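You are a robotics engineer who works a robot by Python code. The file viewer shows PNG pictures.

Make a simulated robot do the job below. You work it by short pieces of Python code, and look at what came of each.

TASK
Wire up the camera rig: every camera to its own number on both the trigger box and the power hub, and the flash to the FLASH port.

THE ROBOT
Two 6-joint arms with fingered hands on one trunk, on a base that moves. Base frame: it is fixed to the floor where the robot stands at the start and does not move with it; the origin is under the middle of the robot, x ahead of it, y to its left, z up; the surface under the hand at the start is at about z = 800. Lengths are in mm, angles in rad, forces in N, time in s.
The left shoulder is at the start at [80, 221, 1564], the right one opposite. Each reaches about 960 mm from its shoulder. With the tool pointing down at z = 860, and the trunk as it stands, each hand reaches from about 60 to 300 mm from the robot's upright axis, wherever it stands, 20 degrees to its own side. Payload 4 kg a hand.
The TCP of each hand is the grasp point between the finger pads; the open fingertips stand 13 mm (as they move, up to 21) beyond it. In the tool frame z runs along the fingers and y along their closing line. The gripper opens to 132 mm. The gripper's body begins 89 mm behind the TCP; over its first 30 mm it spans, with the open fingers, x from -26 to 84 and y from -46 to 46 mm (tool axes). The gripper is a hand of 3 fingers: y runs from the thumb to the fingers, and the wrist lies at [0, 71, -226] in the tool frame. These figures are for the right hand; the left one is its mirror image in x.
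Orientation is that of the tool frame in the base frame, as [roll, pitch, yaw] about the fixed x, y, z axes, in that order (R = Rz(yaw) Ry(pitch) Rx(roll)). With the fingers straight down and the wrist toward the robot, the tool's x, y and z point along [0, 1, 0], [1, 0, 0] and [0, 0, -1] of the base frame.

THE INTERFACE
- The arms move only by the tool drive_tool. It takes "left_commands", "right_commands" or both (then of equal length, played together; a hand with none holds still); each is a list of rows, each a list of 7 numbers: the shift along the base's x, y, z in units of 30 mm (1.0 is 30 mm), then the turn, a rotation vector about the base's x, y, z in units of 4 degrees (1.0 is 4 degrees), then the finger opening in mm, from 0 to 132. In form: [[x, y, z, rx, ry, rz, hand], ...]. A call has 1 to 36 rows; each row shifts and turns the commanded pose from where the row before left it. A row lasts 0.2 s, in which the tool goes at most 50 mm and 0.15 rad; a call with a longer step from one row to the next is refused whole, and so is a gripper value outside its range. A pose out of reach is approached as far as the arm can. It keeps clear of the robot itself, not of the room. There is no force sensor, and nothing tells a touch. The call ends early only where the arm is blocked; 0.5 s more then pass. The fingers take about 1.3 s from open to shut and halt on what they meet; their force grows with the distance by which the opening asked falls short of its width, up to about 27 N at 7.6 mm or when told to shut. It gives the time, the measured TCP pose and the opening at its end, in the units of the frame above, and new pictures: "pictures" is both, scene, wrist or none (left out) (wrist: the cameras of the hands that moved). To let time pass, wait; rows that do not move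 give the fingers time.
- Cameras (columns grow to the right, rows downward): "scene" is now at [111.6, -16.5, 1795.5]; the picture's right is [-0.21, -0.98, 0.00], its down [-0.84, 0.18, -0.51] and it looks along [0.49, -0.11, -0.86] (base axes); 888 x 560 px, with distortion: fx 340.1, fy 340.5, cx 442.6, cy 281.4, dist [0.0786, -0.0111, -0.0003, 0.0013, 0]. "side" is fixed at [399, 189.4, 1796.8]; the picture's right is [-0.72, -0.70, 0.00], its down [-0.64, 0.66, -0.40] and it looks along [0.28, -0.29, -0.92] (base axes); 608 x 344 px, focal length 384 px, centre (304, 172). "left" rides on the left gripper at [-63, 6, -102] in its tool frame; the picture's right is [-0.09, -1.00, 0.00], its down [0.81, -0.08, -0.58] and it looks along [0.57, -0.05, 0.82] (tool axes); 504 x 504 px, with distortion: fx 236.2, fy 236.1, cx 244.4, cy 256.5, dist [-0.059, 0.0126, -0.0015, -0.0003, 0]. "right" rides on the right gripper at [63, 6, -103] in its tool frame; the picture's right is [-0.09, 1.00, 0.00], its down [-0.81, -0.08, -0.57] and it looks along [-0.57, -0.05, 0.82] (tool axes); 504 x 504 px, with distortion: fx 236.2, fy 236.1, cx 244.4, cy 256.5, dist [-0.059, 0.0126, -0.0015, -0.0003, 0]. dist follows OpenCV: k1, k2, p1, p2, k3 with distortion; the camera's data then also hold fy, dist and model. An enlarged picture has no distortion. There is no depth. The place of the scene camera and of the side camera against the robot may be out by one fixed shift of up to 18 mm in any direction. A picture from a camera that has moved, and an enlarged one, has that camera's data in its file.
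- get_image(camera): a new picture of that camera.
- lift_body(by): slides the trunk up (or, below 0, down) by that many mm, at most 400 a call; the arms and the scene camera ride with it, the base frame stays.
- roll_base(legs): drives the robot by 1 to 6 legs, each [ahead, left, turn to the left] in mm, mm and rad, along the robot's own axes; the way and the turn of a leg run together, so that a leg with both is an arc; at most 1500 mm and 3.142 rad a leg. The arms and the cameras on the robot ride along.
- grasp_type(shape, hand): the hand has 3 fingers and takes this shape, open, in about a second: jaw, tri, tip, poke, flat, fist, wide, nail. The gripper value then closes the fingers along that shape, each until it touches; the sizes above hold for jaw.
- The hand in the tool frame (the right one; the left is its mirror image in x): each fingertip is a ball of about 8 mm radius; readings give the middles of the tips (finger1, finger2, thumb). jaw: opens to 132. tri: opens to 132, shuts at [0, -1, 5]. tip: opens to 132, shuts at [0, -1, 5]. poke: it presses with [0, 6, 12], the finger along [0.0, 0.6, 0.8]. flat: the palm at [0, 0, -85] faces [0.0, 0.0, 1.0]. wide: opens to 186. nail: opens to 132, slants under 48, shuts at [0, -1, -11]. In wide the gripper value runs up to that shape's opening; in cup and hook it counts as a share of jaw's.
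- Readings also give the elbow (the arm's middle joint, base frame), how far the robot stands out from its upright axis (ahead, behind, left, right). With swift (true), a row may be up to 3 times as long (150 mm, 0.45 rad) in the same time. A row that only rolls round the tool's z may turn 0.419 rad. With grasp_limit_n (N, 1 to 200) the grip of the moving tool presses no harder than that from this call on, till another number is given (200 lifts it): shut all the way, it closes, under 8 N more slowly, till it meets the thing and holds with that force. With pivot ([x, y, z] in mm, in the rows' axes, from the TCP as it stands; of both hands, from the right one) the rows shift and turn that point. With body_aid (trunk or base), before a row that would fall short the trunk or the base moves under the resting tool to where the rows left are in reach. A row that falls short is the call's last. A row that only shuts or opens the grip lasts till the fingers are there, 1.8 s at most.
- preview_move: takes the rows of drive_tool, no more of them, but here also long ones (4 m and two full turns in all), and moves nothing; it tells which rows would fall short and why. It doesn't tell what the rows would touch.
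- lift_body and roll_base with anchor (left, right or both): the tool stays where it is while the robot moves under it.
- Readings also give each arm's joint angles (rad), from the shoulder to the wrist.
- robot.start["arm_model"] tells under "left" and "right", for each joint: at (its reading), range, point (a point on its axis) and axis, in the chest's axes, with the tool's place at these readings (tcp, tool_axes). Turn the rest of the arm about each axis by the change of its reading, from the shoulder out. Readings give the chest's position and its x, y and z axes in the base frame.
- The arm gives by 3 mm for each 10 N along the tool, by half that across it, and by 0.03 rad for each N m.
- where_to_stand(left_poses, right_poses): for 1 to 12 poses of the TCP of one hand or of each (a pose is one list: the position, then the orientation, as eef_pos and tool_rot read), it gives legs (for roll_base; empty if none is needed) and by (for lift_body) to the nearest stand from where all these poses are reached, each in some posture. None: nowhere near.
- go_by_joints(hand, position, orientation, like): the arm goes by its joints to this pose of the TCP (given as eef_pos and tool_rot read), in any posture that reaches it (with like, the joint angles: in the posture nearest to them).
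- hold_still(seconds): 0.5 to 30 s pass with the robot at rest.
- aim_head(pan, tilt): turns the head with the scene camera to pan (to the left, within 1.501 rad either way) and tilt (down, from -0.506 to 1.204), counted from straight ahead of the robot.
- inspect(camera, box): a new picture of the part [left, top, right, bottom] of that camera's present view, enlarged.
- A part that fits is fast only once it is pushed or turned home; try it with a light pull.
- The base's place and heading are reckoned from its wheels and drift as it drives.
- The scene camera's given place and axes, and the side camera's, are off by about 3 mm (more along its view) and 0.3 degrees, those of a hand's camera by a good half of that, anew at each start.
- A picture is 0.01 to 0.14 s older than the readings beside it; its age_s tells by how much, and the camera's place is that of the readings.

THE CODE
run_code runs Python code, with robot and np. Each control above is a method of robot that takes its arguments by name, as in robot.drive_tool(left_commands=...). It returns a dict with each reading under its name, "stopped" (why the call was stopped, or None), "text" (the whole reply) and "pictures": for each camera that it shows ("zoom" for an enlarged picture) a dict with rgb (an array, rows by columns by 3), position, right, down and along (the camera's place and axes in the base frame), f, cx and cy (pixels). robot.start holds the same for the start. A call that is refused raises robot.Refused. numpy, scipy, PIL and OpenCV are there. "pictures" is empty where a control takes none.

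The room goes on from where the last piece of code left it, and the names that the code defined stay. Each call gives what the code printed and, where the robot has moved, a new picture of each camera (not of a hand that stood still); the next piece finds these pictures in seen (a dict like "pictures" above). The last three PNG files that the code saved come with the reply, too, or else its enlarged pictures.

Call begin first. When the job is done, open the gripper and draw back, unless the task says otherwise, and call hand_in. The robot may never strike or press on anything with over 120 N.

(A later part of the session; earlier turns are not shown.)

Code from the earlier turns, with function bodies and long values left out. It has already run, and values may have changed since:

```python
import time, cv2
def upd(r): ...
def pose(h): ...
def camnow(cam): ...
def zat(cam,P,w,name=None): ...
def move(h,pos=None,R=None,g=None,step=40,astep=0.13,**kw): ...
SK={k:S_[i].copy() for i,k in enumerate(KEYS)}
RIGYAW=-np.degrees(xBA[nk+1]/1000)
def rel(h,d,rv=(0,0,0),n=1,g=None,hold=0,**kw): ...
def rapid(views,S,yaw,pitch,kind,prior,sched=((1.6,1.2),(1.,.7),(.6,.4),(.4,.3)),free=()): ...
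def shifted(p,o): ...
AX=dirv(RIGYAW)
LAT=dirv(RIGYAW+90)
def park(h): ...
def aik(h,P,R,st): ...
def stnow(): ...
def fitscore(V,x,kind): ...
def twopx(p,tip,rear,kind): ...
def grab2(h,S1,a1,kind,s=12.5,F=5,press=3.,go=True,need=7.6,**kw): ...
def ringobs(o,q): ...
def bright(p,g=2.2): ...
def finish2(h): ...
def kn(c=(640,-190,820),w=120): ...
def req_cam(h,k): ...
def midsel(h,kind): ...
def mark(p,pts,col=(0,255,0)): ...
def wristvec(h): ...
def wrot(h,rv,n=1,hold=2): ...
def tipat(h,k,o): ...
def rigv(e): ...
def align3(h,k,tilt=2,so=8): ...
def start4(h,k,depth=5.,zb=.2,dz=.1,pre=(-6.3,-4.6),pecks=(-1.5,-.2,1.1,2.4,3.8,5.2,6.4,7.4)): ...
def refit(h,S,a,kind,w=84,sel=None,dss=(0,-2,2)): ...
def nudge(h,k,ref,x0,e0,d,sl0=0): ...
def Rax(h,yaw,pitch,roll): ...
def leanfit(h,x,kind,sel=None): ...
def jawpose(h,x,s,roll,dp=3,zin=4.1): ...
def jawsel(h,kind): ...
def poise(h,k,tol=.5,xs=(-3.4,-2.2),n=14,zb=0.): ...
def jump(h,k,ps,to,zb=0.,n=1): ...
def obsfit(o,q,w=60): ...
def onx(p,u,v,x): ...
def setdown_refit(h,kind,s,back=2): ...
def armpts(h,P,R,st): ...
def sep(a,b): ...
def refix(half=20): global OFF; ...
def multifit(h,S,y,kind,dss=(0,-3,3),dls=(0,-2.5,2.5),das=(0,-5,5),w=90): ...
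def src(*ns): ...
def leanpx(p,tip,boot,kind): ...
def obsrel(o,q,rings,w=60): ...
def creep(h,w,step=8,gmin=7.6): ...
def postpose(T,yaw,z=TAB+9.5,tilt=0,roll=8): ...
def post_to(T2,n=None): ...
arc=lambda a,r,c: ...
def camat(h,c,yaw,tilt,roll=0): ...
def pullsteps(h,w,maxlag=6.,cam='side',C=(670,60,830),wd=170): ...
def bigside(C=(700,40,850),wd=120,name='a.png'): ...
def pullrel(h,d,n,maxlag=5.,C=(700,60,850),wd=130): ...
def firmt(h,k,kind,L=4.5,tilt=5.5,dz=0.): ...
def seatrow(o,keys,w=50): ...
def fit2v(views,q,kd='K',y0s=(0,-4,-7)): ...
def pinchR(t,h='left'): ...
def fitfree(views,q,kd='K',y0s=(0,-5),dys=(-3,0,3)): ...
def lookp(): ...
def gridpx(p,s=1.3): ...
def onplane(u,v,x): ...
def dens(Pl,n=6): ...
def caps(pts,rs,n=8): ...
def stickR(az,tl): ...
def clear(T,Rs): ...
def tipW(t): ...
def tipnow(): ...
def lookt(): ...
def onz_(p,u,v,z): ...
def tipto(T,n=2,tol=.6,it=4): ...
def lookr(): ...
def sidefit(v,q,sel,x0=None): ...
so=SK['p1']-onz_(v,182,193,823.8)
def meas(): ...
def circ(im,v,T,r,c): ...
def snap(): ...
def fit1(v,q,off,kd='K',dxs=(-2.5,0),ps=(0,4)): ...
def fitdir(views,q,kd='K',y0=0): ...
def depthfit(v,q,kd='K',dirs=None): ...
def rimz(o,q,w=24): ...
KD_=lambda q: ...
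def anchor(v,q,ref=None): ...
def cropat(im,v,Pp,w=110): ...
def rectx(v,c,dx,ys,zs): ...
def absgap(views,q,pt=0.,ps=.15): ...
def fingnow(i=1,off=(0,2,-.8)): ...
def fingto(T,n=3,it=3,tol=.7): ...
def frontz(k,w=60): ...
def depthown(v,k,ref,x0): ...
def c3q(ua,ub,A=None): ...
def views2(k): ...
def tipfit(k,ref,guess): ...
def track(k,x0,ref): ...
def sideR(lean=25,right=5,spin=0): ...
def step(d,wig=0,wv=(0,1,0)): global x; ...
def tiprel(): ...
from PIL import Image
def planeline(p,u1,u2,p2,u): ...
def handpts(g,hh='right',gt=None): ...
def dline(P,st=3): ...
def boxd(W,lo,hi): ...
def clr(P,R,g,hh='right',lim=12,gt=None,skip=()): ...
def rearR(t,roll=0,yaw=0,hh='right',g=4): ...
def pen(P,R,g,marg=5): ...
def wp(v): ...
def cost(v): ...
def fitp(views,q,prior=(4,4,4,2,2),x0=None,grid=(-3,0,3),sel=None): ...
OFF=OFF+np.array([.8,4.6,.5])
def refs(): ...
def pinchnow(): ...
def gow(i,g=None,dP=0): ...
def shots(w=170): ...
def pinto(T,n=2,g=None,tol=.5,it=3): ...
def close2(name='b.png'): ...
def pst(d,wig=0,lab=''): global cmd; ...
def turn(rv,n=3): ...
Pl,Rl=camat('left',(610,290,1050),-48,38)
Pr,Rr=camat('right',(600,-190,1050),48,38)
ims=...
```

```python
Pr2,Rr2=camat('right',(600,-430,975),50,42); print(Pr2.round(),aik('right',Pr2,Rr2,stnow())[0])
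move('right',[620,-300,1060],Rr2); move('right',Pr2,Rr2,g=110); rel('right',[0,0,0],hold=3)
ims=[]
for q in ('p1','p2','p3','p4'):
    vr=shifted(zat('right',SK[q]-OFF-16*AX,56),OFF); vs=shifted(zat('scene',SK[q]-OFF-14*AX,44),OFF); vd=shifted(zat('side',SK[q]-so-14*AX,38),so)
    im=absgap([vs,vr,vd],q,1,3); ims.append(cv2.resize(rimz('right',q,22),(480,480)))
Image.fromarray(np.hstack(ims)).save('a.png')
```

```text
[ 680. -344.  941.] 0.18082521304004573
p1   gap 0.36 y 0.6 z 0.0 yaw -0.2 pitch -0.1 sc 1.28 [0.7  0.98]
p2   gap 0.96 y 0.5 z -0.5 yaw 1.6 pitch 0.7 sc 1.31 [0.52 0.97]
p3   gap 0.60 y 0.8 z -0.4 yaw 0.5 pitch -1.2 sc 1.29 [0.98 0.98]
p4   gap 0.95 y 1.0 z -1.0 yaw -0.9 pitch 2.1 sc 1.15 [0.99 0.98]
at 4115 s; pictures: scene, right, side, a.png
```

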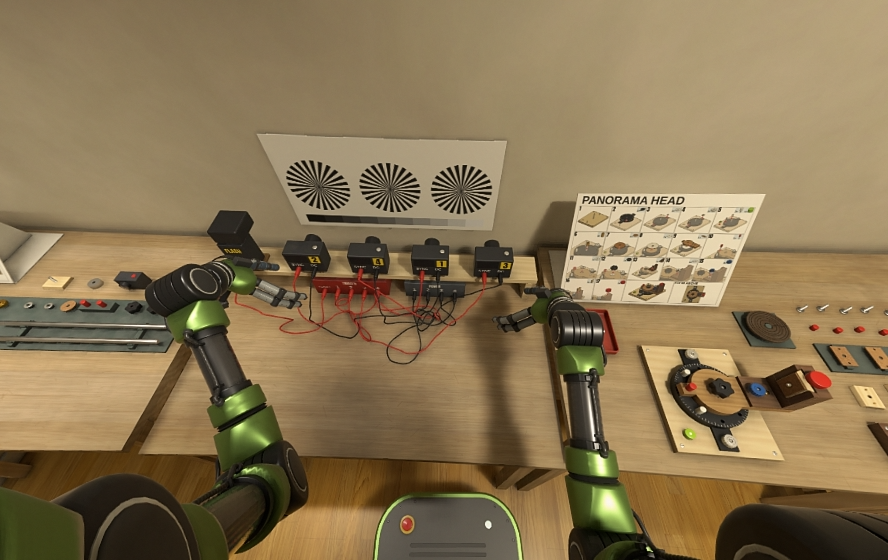

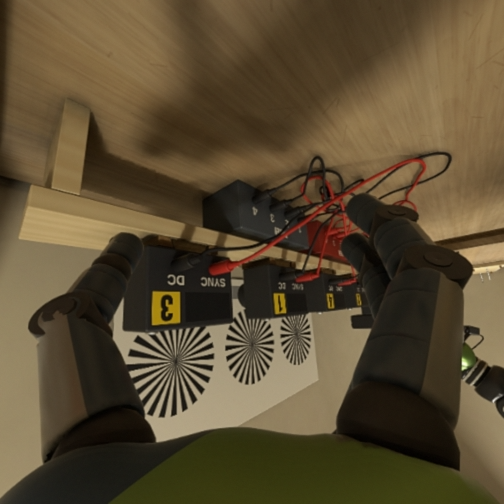

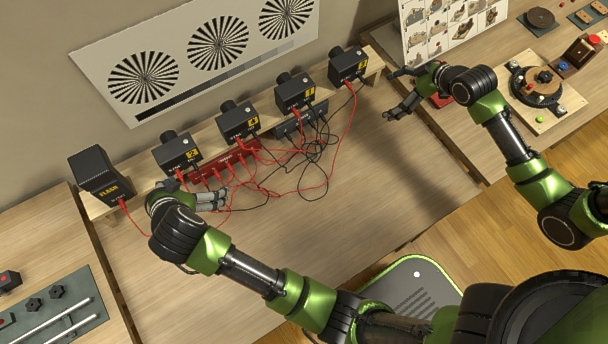

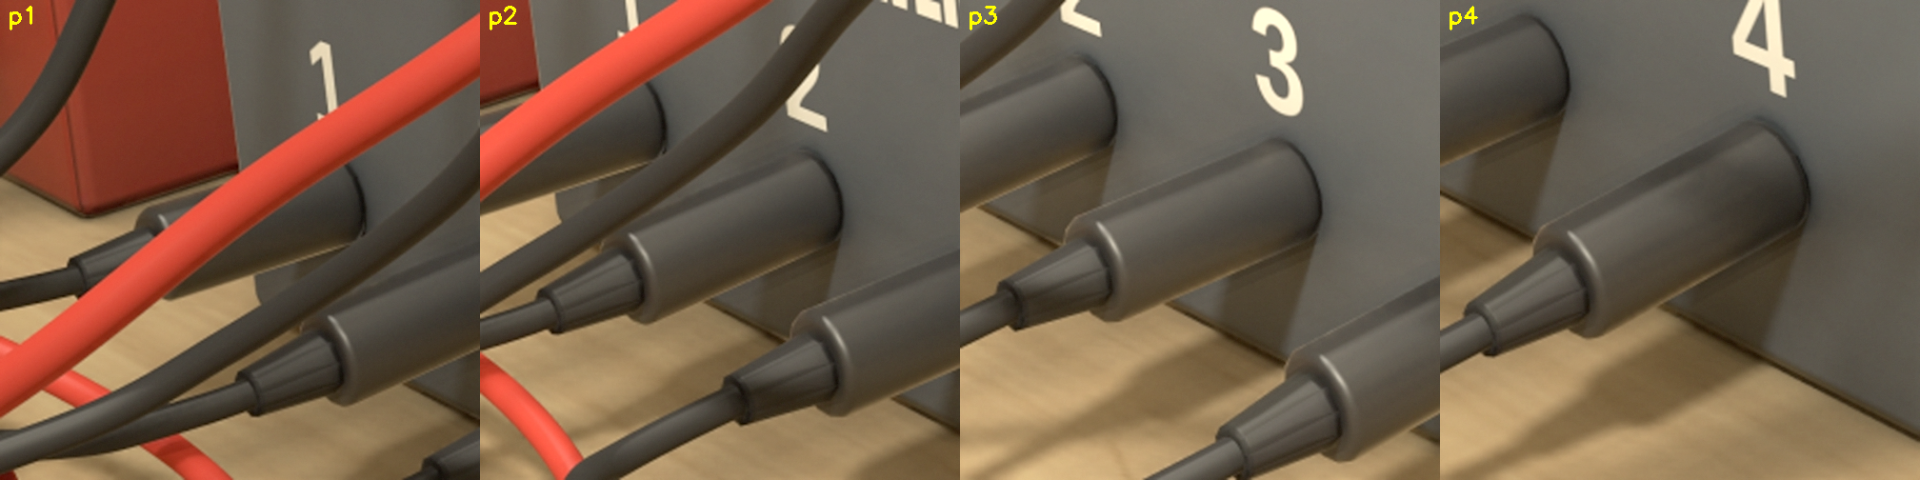

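```python
rel('right',[-70,0,90],n=4); park('right')
rel('left',[-70,0,60],n=3); park('left')
rel('right',[-50,0,20],n=2,g=132,hold=2); rel('left',[-50,0,20],n=2,g=132,hold=2)
upd(robot.hold_still(seconds=5.))
print(pose('left')[0],pose('right')[0])
a=zat('scene',np.array([760,20,860]),330,'a.png')
```

```text
[ 569.25  227.12 1067.8 ] [ 571.21 -611.98 1071.4 ]
at 4130 s; pictures: scene, right, left, side, a.png
```

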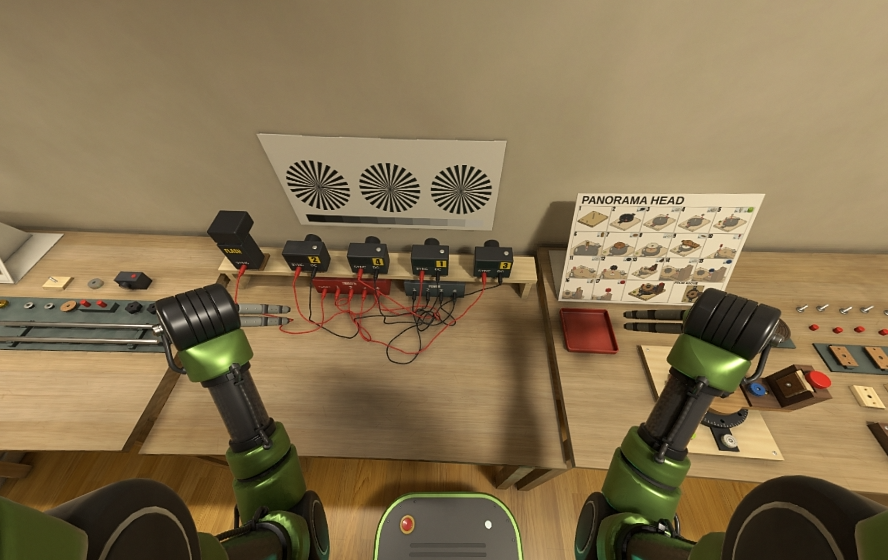

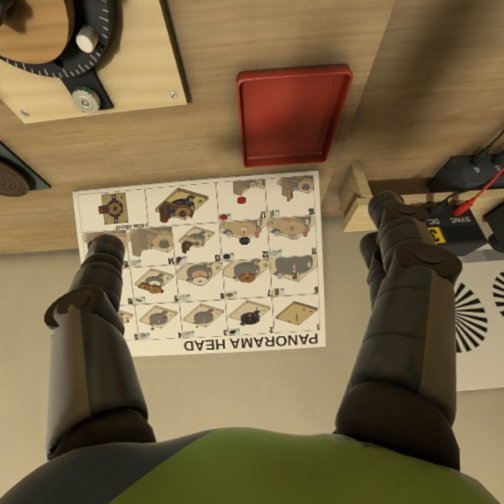

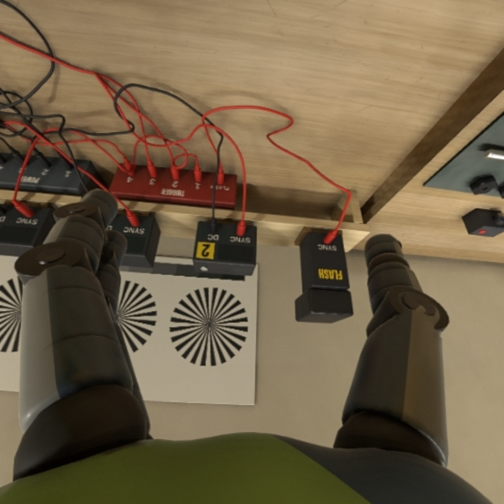

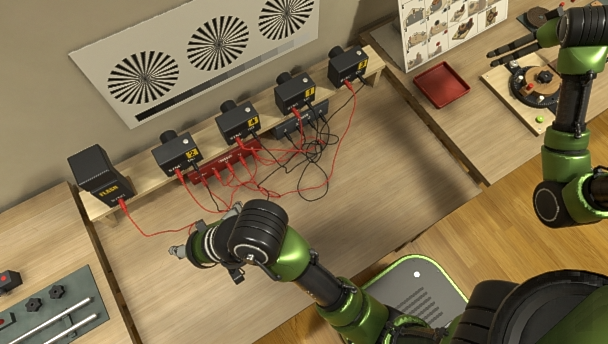

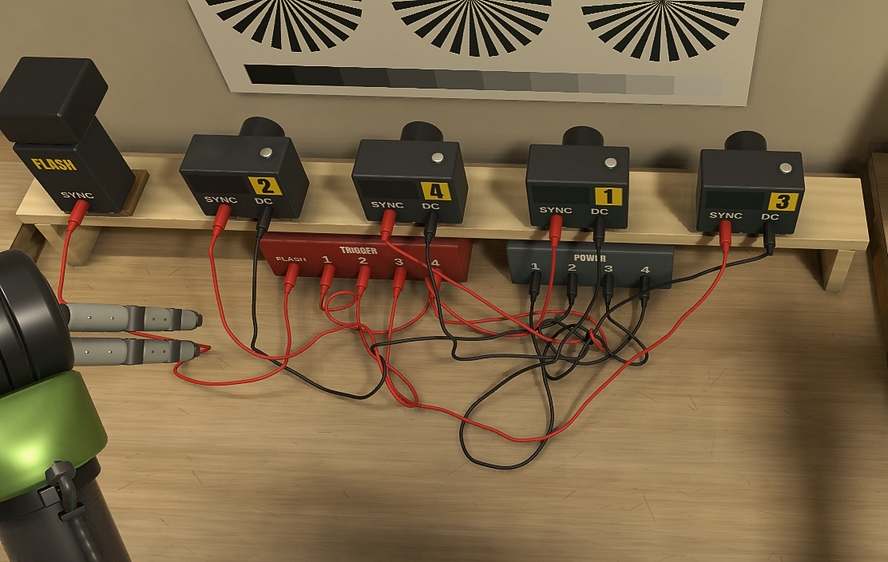

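Request:
hand_in()

```text
Handed in.
```

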